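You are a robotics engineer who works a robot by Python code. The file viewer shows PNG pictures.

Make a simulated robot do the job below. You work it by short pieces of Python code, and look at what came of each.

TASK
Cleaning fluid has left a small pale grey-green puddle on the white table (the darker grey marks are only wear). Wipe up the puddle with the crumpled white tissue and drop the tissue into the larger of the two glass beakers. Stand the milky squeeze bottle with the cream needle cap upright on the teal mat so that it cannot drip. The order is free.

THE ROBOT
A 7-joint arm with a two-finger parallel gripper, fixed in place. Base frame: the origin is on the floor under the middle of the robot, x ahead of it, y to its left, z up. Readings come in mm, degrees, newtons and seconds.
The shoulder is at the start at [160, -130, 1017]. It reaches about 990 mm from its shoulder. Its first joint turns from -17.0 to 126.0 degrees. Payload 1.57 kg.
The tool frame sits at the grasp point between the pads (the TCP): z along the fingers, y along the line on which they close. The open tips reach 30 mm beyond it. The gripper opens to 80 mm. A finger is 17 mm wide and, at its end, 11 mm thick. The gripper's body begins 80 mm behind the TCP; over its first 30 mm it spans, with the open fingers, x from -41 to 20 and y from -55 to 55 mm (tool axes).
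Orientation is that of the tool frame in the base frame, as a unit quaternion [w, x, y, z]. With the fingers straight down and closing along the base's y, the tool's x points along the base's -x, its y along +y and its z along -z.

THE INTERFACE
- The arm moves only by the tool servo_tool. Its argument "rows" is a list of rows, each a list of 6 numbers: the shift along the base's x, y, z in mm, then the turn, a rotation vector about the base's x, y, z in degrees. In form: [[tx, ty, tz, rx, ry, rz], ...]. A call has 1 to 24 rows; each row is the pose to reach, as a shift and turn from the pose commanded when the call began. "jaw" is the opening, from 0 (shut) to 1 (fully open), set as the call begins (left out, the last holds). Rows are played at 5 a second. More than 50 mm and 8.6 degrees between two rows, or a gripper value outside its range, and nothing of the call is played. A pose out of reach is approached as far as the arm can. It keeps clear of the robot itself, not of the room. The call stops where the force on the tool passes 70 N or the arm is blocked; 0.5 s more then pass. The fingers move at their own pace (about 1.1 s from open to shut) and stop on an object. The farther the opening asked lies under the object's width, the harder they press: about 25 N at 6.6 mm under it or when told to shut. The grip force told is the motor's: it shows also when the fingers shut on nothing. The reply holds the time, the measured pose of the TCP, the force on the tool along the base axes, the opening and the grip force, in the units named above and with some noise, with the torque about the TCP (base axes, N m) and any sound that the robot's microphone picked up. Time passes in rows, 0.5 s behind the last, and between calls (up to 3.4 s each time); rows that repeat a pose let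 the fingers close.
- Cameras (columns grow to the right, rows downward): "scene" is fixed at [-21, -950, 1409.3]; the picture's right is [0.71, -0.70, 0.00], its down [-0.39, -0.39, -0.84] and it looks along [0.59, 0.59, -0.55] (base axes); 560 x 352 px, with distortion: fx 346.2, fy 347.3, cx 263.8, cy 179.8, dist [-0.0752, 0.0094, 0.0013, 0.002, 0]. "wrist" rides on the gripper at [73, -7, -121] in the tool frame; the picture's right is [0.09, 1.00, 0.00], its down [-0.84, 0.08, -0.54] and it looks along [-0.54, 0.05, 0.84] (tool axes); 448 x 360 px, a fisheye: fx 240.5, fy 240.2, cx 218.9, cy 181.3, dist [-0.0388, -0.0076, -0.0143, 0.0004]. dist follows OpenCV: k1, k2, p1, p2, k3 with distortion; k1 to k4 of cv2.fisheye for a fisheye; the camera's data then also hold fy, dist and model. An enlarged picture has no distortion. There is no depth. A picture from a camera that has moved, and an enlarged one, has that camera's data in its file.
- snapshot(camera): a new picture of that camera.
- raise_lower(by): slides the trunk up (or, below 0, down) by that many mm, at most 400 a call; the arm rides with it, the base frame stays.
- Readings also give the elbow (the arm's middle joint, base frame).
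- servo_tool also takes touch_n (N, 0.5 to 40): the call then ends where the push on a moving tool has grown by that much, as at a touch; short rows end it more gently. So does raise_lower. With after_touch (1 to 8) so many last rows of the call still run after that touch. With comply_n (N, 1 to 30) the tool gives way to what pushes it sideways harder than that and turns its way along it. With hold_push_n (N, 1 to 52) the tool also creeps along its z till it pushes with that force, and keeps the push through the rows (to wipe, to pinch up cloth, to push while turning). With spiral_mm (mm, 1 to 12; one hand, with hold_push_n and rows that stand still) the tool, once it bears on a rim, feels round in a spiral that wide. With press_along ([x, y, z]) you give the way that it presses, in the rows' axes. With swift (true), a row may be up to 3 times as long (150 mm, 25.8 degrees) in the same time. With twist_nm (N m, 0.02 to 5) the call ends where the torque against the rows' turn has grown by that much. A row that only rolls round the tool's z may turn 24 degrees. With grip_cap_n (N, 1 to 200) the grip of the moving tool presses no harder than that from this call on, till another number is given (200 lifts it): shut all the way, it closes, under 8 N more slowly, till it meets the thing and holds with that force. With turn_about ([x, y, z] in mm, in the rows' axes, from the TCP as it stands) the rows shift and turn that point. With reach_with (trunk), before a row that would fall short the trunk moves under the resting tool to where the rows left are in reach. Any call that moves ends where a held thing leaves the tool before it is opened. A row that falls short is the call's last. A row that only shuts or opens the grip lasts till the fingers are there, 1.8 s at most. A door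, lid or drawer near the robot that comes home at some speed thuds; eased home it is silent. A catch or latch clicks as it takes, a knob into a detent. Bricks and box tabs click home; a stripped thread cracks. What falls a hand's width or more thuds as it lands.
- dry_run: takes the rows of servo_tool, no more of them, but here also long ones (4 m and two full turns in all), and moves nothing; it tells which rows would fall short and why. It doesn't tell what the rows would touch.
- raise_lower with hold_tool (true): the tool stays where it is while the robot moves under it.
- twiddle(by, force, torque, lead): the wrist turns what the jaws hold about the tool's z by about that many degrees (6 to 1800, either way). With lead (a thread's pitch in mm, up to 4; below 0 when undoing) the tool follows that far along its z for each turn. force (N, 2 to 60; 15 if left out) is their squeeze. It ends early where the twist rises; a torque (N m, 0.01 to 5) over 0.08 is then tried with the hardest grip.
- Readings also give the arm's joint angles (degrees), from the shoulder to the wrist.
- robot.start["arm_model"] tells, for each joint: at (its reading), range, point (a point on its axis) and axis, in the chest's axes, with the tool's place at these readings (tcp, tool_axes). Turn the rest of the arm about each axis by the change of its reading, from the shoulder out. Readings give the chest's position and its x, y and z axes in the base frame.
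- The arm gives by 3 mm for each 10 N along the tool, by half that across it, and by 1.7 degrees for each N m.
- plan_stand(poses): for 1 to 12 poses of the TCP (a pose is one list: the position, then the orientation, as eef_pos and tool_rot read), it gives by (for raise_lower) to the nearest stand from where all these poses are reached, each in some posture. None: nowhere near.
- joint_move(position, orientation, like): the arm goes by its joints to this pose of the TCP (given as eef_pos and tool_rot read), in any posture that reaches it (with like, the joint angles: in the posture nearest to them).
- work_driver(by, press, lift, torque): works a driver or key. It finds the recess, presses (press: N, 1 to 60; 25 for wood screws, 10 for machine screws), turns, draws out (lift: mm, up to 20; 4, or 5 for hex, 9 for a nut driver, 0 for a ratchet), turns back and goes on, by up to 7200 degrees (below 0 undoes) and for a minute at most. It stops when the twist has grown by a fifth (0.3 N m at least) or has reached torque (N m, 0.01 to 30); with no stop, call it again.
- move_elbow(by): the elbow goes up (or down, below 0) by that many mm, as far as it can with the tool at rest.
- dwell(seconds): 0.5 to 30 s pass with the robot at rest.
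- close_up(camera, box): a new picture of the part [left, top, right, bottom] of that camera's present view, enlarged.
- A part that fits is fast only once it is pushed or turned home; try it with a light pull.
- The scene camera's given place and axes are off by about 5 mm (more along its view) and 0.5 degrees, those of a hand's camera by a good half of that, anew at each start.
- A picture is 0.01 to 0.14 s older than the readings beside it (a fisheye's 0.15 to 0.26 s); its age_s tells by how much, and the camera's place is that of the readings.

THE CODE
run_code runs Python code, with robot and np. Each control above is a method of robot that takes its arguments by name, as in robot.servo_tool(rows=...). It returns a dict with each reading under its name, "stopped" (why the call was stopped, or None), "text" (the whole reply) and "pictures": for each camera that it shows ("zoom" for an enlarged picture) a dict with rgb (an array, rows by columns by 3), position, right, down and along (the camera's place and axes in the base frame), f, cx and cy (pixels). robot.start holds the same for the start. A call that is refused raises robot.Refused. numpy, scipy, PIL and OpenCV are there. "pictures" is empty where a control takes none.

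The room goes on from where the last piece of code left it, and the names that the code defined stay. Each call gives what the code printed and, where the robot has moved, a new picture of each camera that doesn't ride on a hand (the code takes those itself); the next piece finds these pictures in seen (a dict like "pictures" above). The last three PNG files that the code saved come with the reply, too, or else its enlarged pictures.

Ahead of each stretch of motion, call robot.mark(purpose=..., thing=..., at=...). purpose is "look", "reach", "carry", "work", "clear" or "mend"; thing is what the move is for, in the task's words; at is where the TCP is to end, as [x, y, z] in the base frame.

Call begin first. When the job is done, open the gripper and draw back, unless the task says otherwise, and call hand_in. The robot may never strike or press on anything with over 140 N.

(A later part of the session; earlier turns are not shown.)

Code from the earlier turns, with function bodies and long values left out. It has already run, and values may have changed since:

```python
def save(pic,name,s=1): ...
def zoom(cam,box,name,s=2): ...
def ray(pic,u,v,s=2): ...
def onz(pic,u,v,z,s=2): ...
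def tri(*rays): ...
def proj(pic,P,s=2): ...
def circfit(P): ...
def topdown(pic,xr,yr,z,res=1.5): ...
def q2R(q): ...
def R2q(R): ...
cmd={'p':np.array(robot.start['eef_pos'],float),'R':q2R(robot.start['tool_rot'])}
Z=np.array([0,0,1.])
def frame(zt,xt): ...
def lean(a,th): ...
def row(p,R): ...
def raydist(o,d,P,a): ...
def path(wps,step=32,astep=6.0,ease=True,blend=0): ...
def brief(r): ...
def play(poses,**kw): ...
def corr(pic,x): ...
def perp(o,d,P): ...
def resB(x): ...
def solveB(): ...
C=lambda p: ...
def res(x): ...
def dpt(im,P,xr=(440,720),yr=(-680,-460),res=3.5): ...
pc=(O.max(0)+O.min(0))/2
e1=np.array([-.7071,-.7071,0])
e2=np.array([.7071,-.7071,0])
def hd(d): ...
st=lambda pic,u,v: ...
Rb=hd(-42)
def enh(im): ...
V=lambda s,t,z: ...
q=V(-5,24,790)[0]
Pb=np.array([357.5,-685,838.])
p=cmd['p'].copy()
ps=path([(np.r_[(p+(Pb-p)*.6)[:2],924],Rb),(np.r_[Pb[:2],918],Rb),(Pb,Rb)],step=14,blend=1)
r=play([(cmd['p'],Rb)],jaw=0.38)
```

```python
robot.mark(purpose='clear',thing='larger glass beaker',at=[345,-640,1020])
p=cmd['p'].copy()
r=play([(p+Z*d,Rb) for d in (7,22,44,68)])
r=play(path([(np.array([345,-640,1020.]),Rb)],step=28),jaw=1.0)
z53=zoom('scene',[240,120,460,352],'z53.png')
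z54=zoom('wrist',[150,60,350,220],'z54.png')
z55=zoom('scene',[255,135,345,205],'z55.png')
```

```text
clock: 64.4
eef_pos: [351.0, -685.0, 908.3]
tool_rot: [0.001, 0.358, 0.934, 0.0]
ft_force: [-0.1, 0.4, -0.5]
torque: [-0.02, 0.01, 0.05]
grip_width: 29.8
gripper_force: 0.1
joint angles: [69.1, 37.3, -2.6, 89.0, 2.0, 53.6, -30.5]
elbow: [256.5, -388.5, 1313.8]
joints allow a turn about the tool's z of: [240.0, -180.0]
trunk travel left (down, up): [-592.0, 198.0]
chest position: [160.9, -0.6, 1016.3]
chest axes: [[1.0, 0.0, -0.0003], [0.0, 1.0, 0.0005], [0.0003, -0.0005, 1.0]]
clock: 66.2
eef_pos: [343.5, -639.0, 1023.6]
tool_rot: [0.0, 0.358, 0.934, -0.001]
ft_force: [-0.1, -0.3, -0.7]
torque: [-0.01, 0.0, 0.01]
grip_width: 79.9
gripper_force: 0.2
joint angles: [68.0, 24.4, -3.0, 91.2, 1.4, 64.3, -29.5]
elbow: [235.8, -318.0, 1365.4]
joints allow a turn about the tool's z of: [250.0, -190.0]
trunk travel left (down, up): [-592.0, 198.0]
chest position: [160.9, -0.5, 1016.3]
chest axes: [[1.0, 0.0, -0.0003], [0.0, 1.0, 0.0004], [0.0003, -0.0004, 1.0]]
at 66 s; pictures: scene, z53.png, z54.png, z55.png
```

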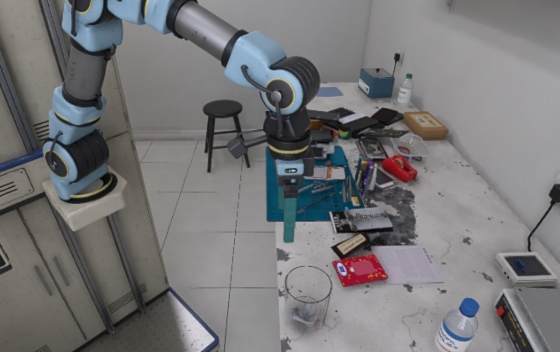

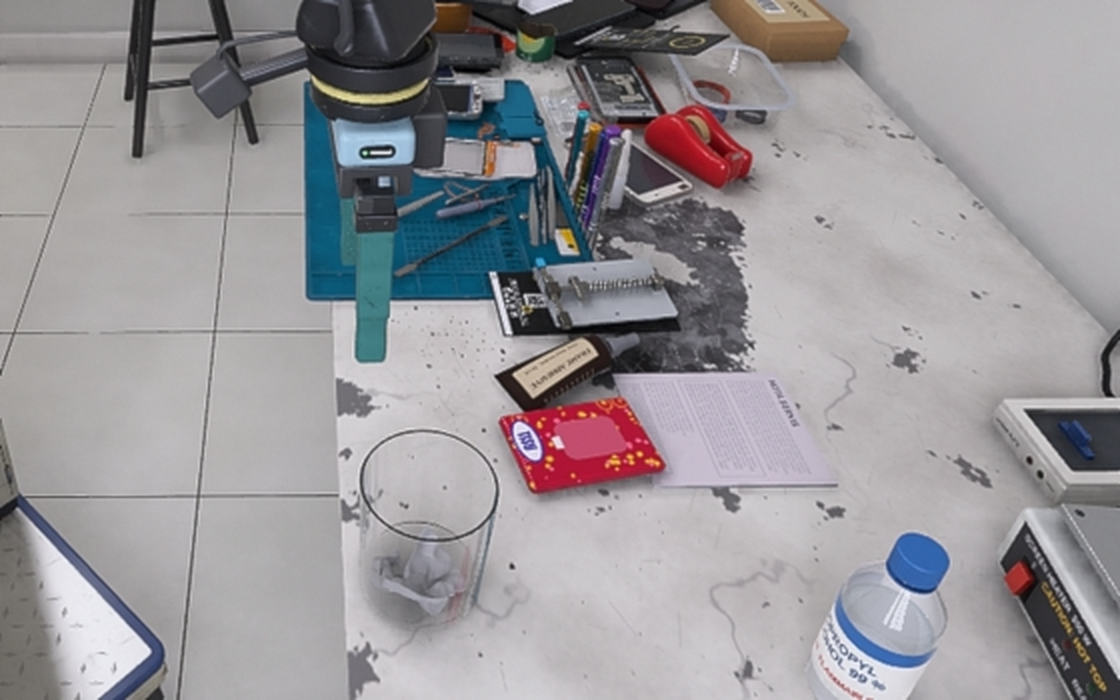

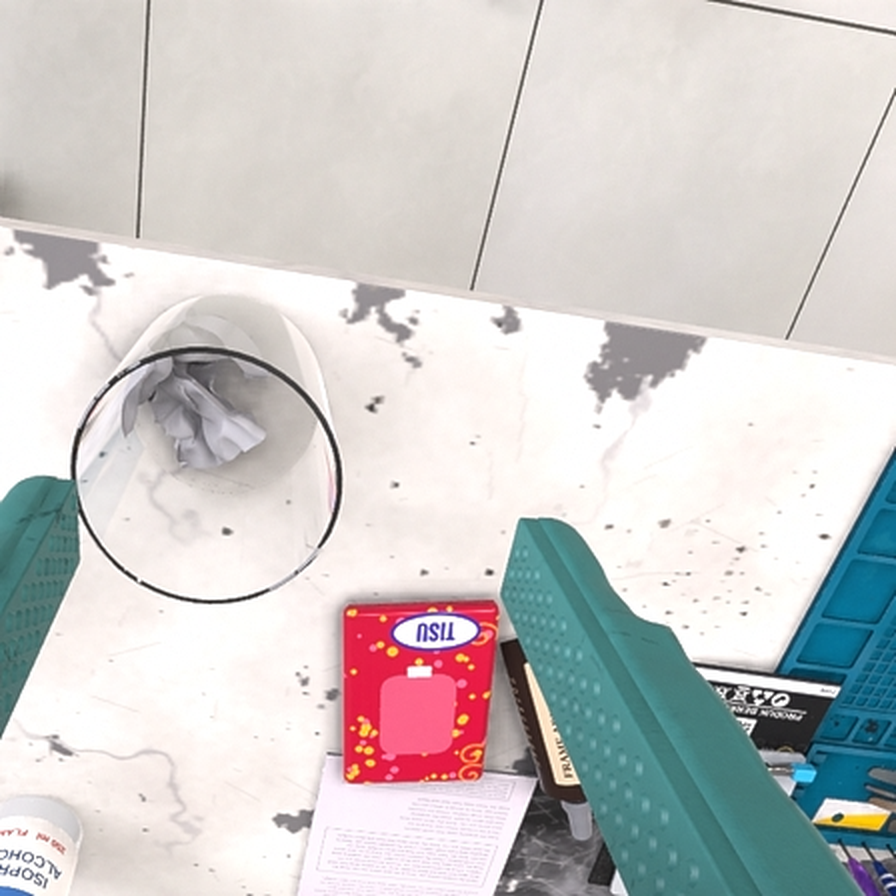

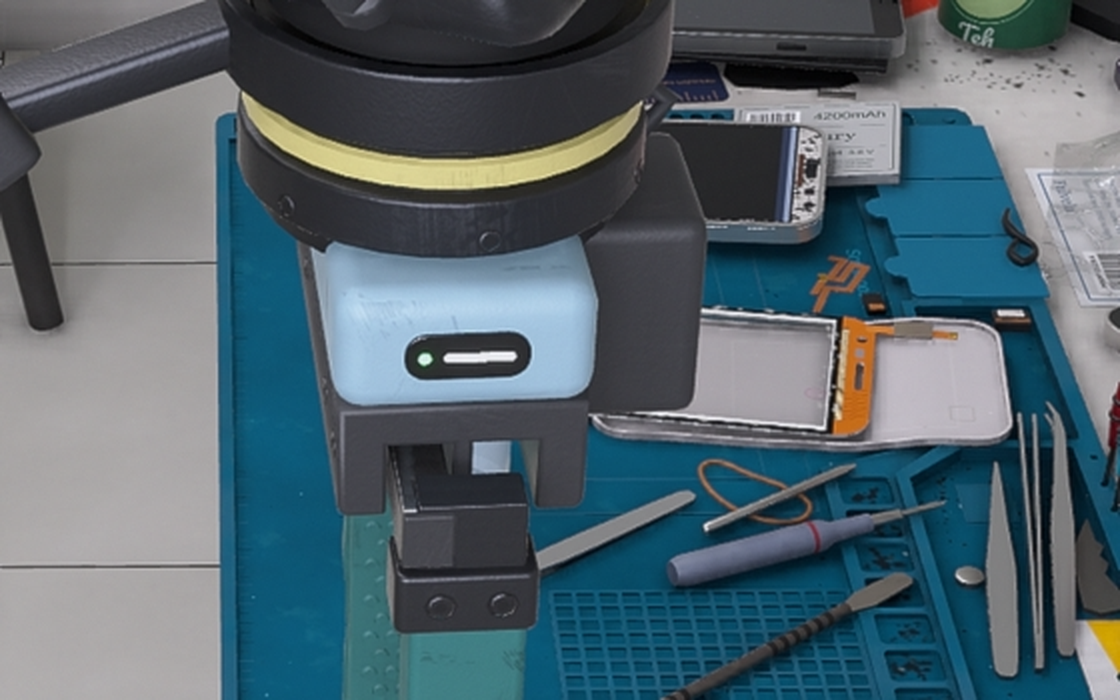

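```python
w6=robot.snapshot(camera='wrist')['pictures']['wrist'];save(w6,'w.png',2)
u,v=proj(w6,[708,-339,810],1);print(u,v)
z56=zoom('wrist',[int(min(u,413)-35),int(v-35),int(min(u,413)+35),int(v+35)],'z56.png')
z57=zoom('scene',[270,225,350,280],'z57.png')
```

```text
421.2618218253798 171.35011294298468
at 66 s; pictures: w.png, z56.png, z57.png
```

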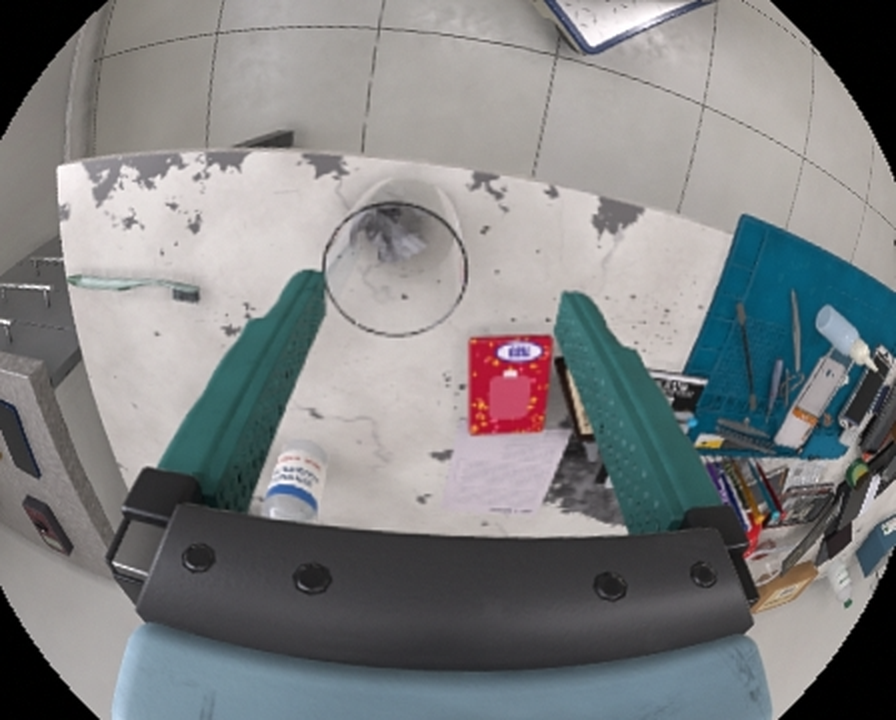

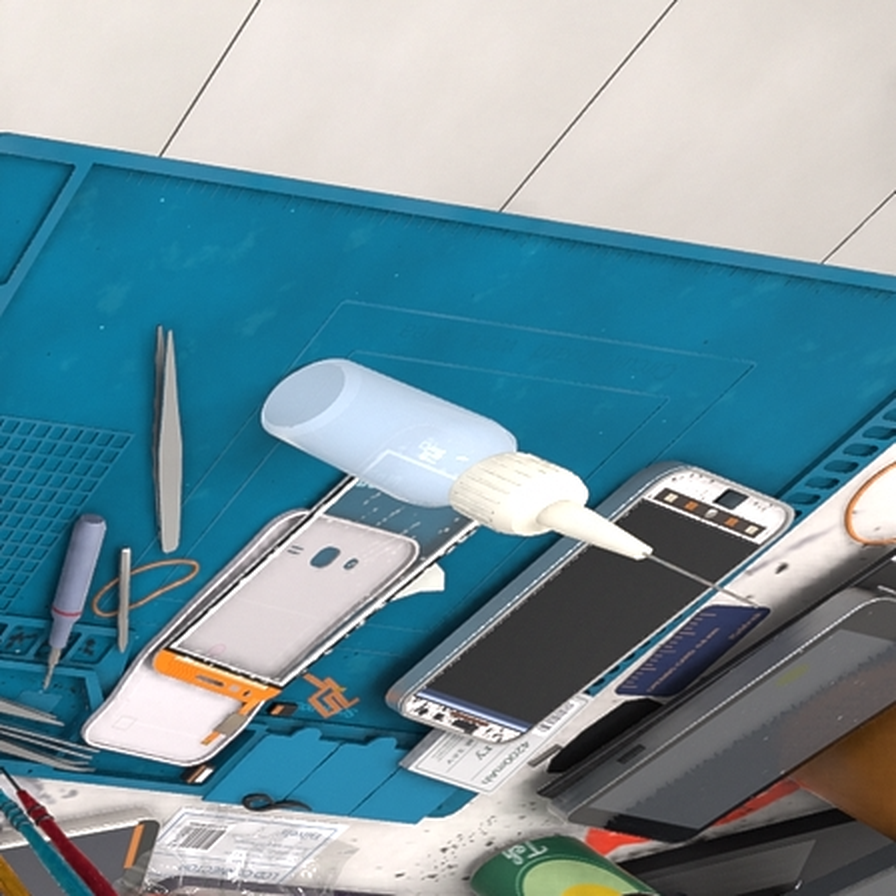

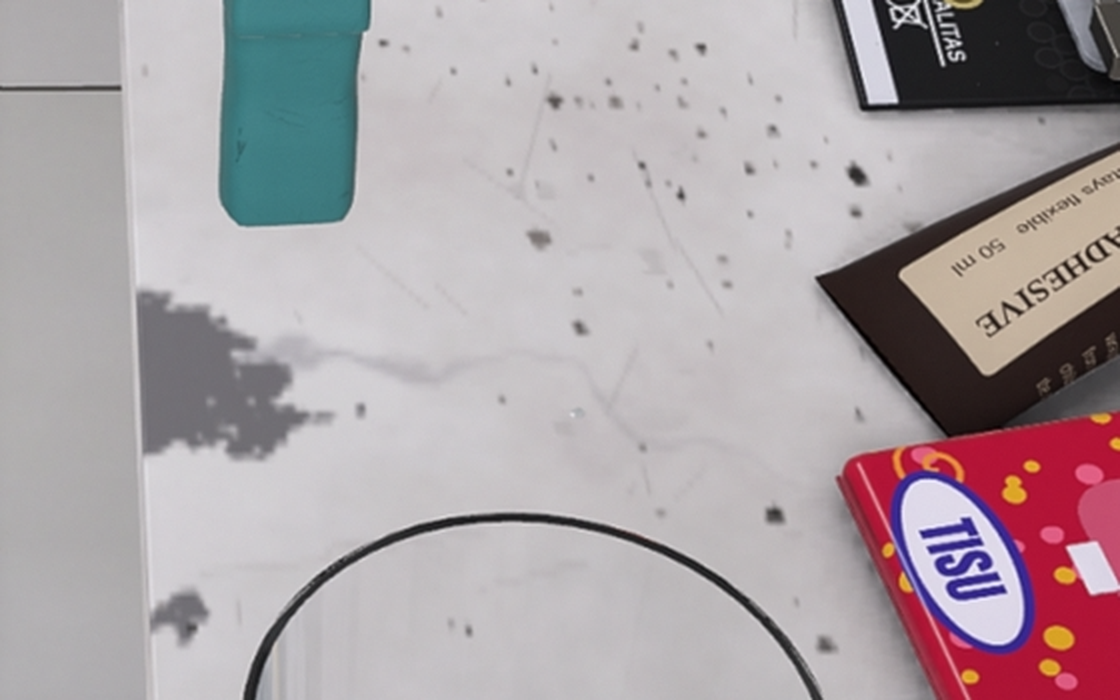

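Request:
hand_in()

```text
Handed in.
```

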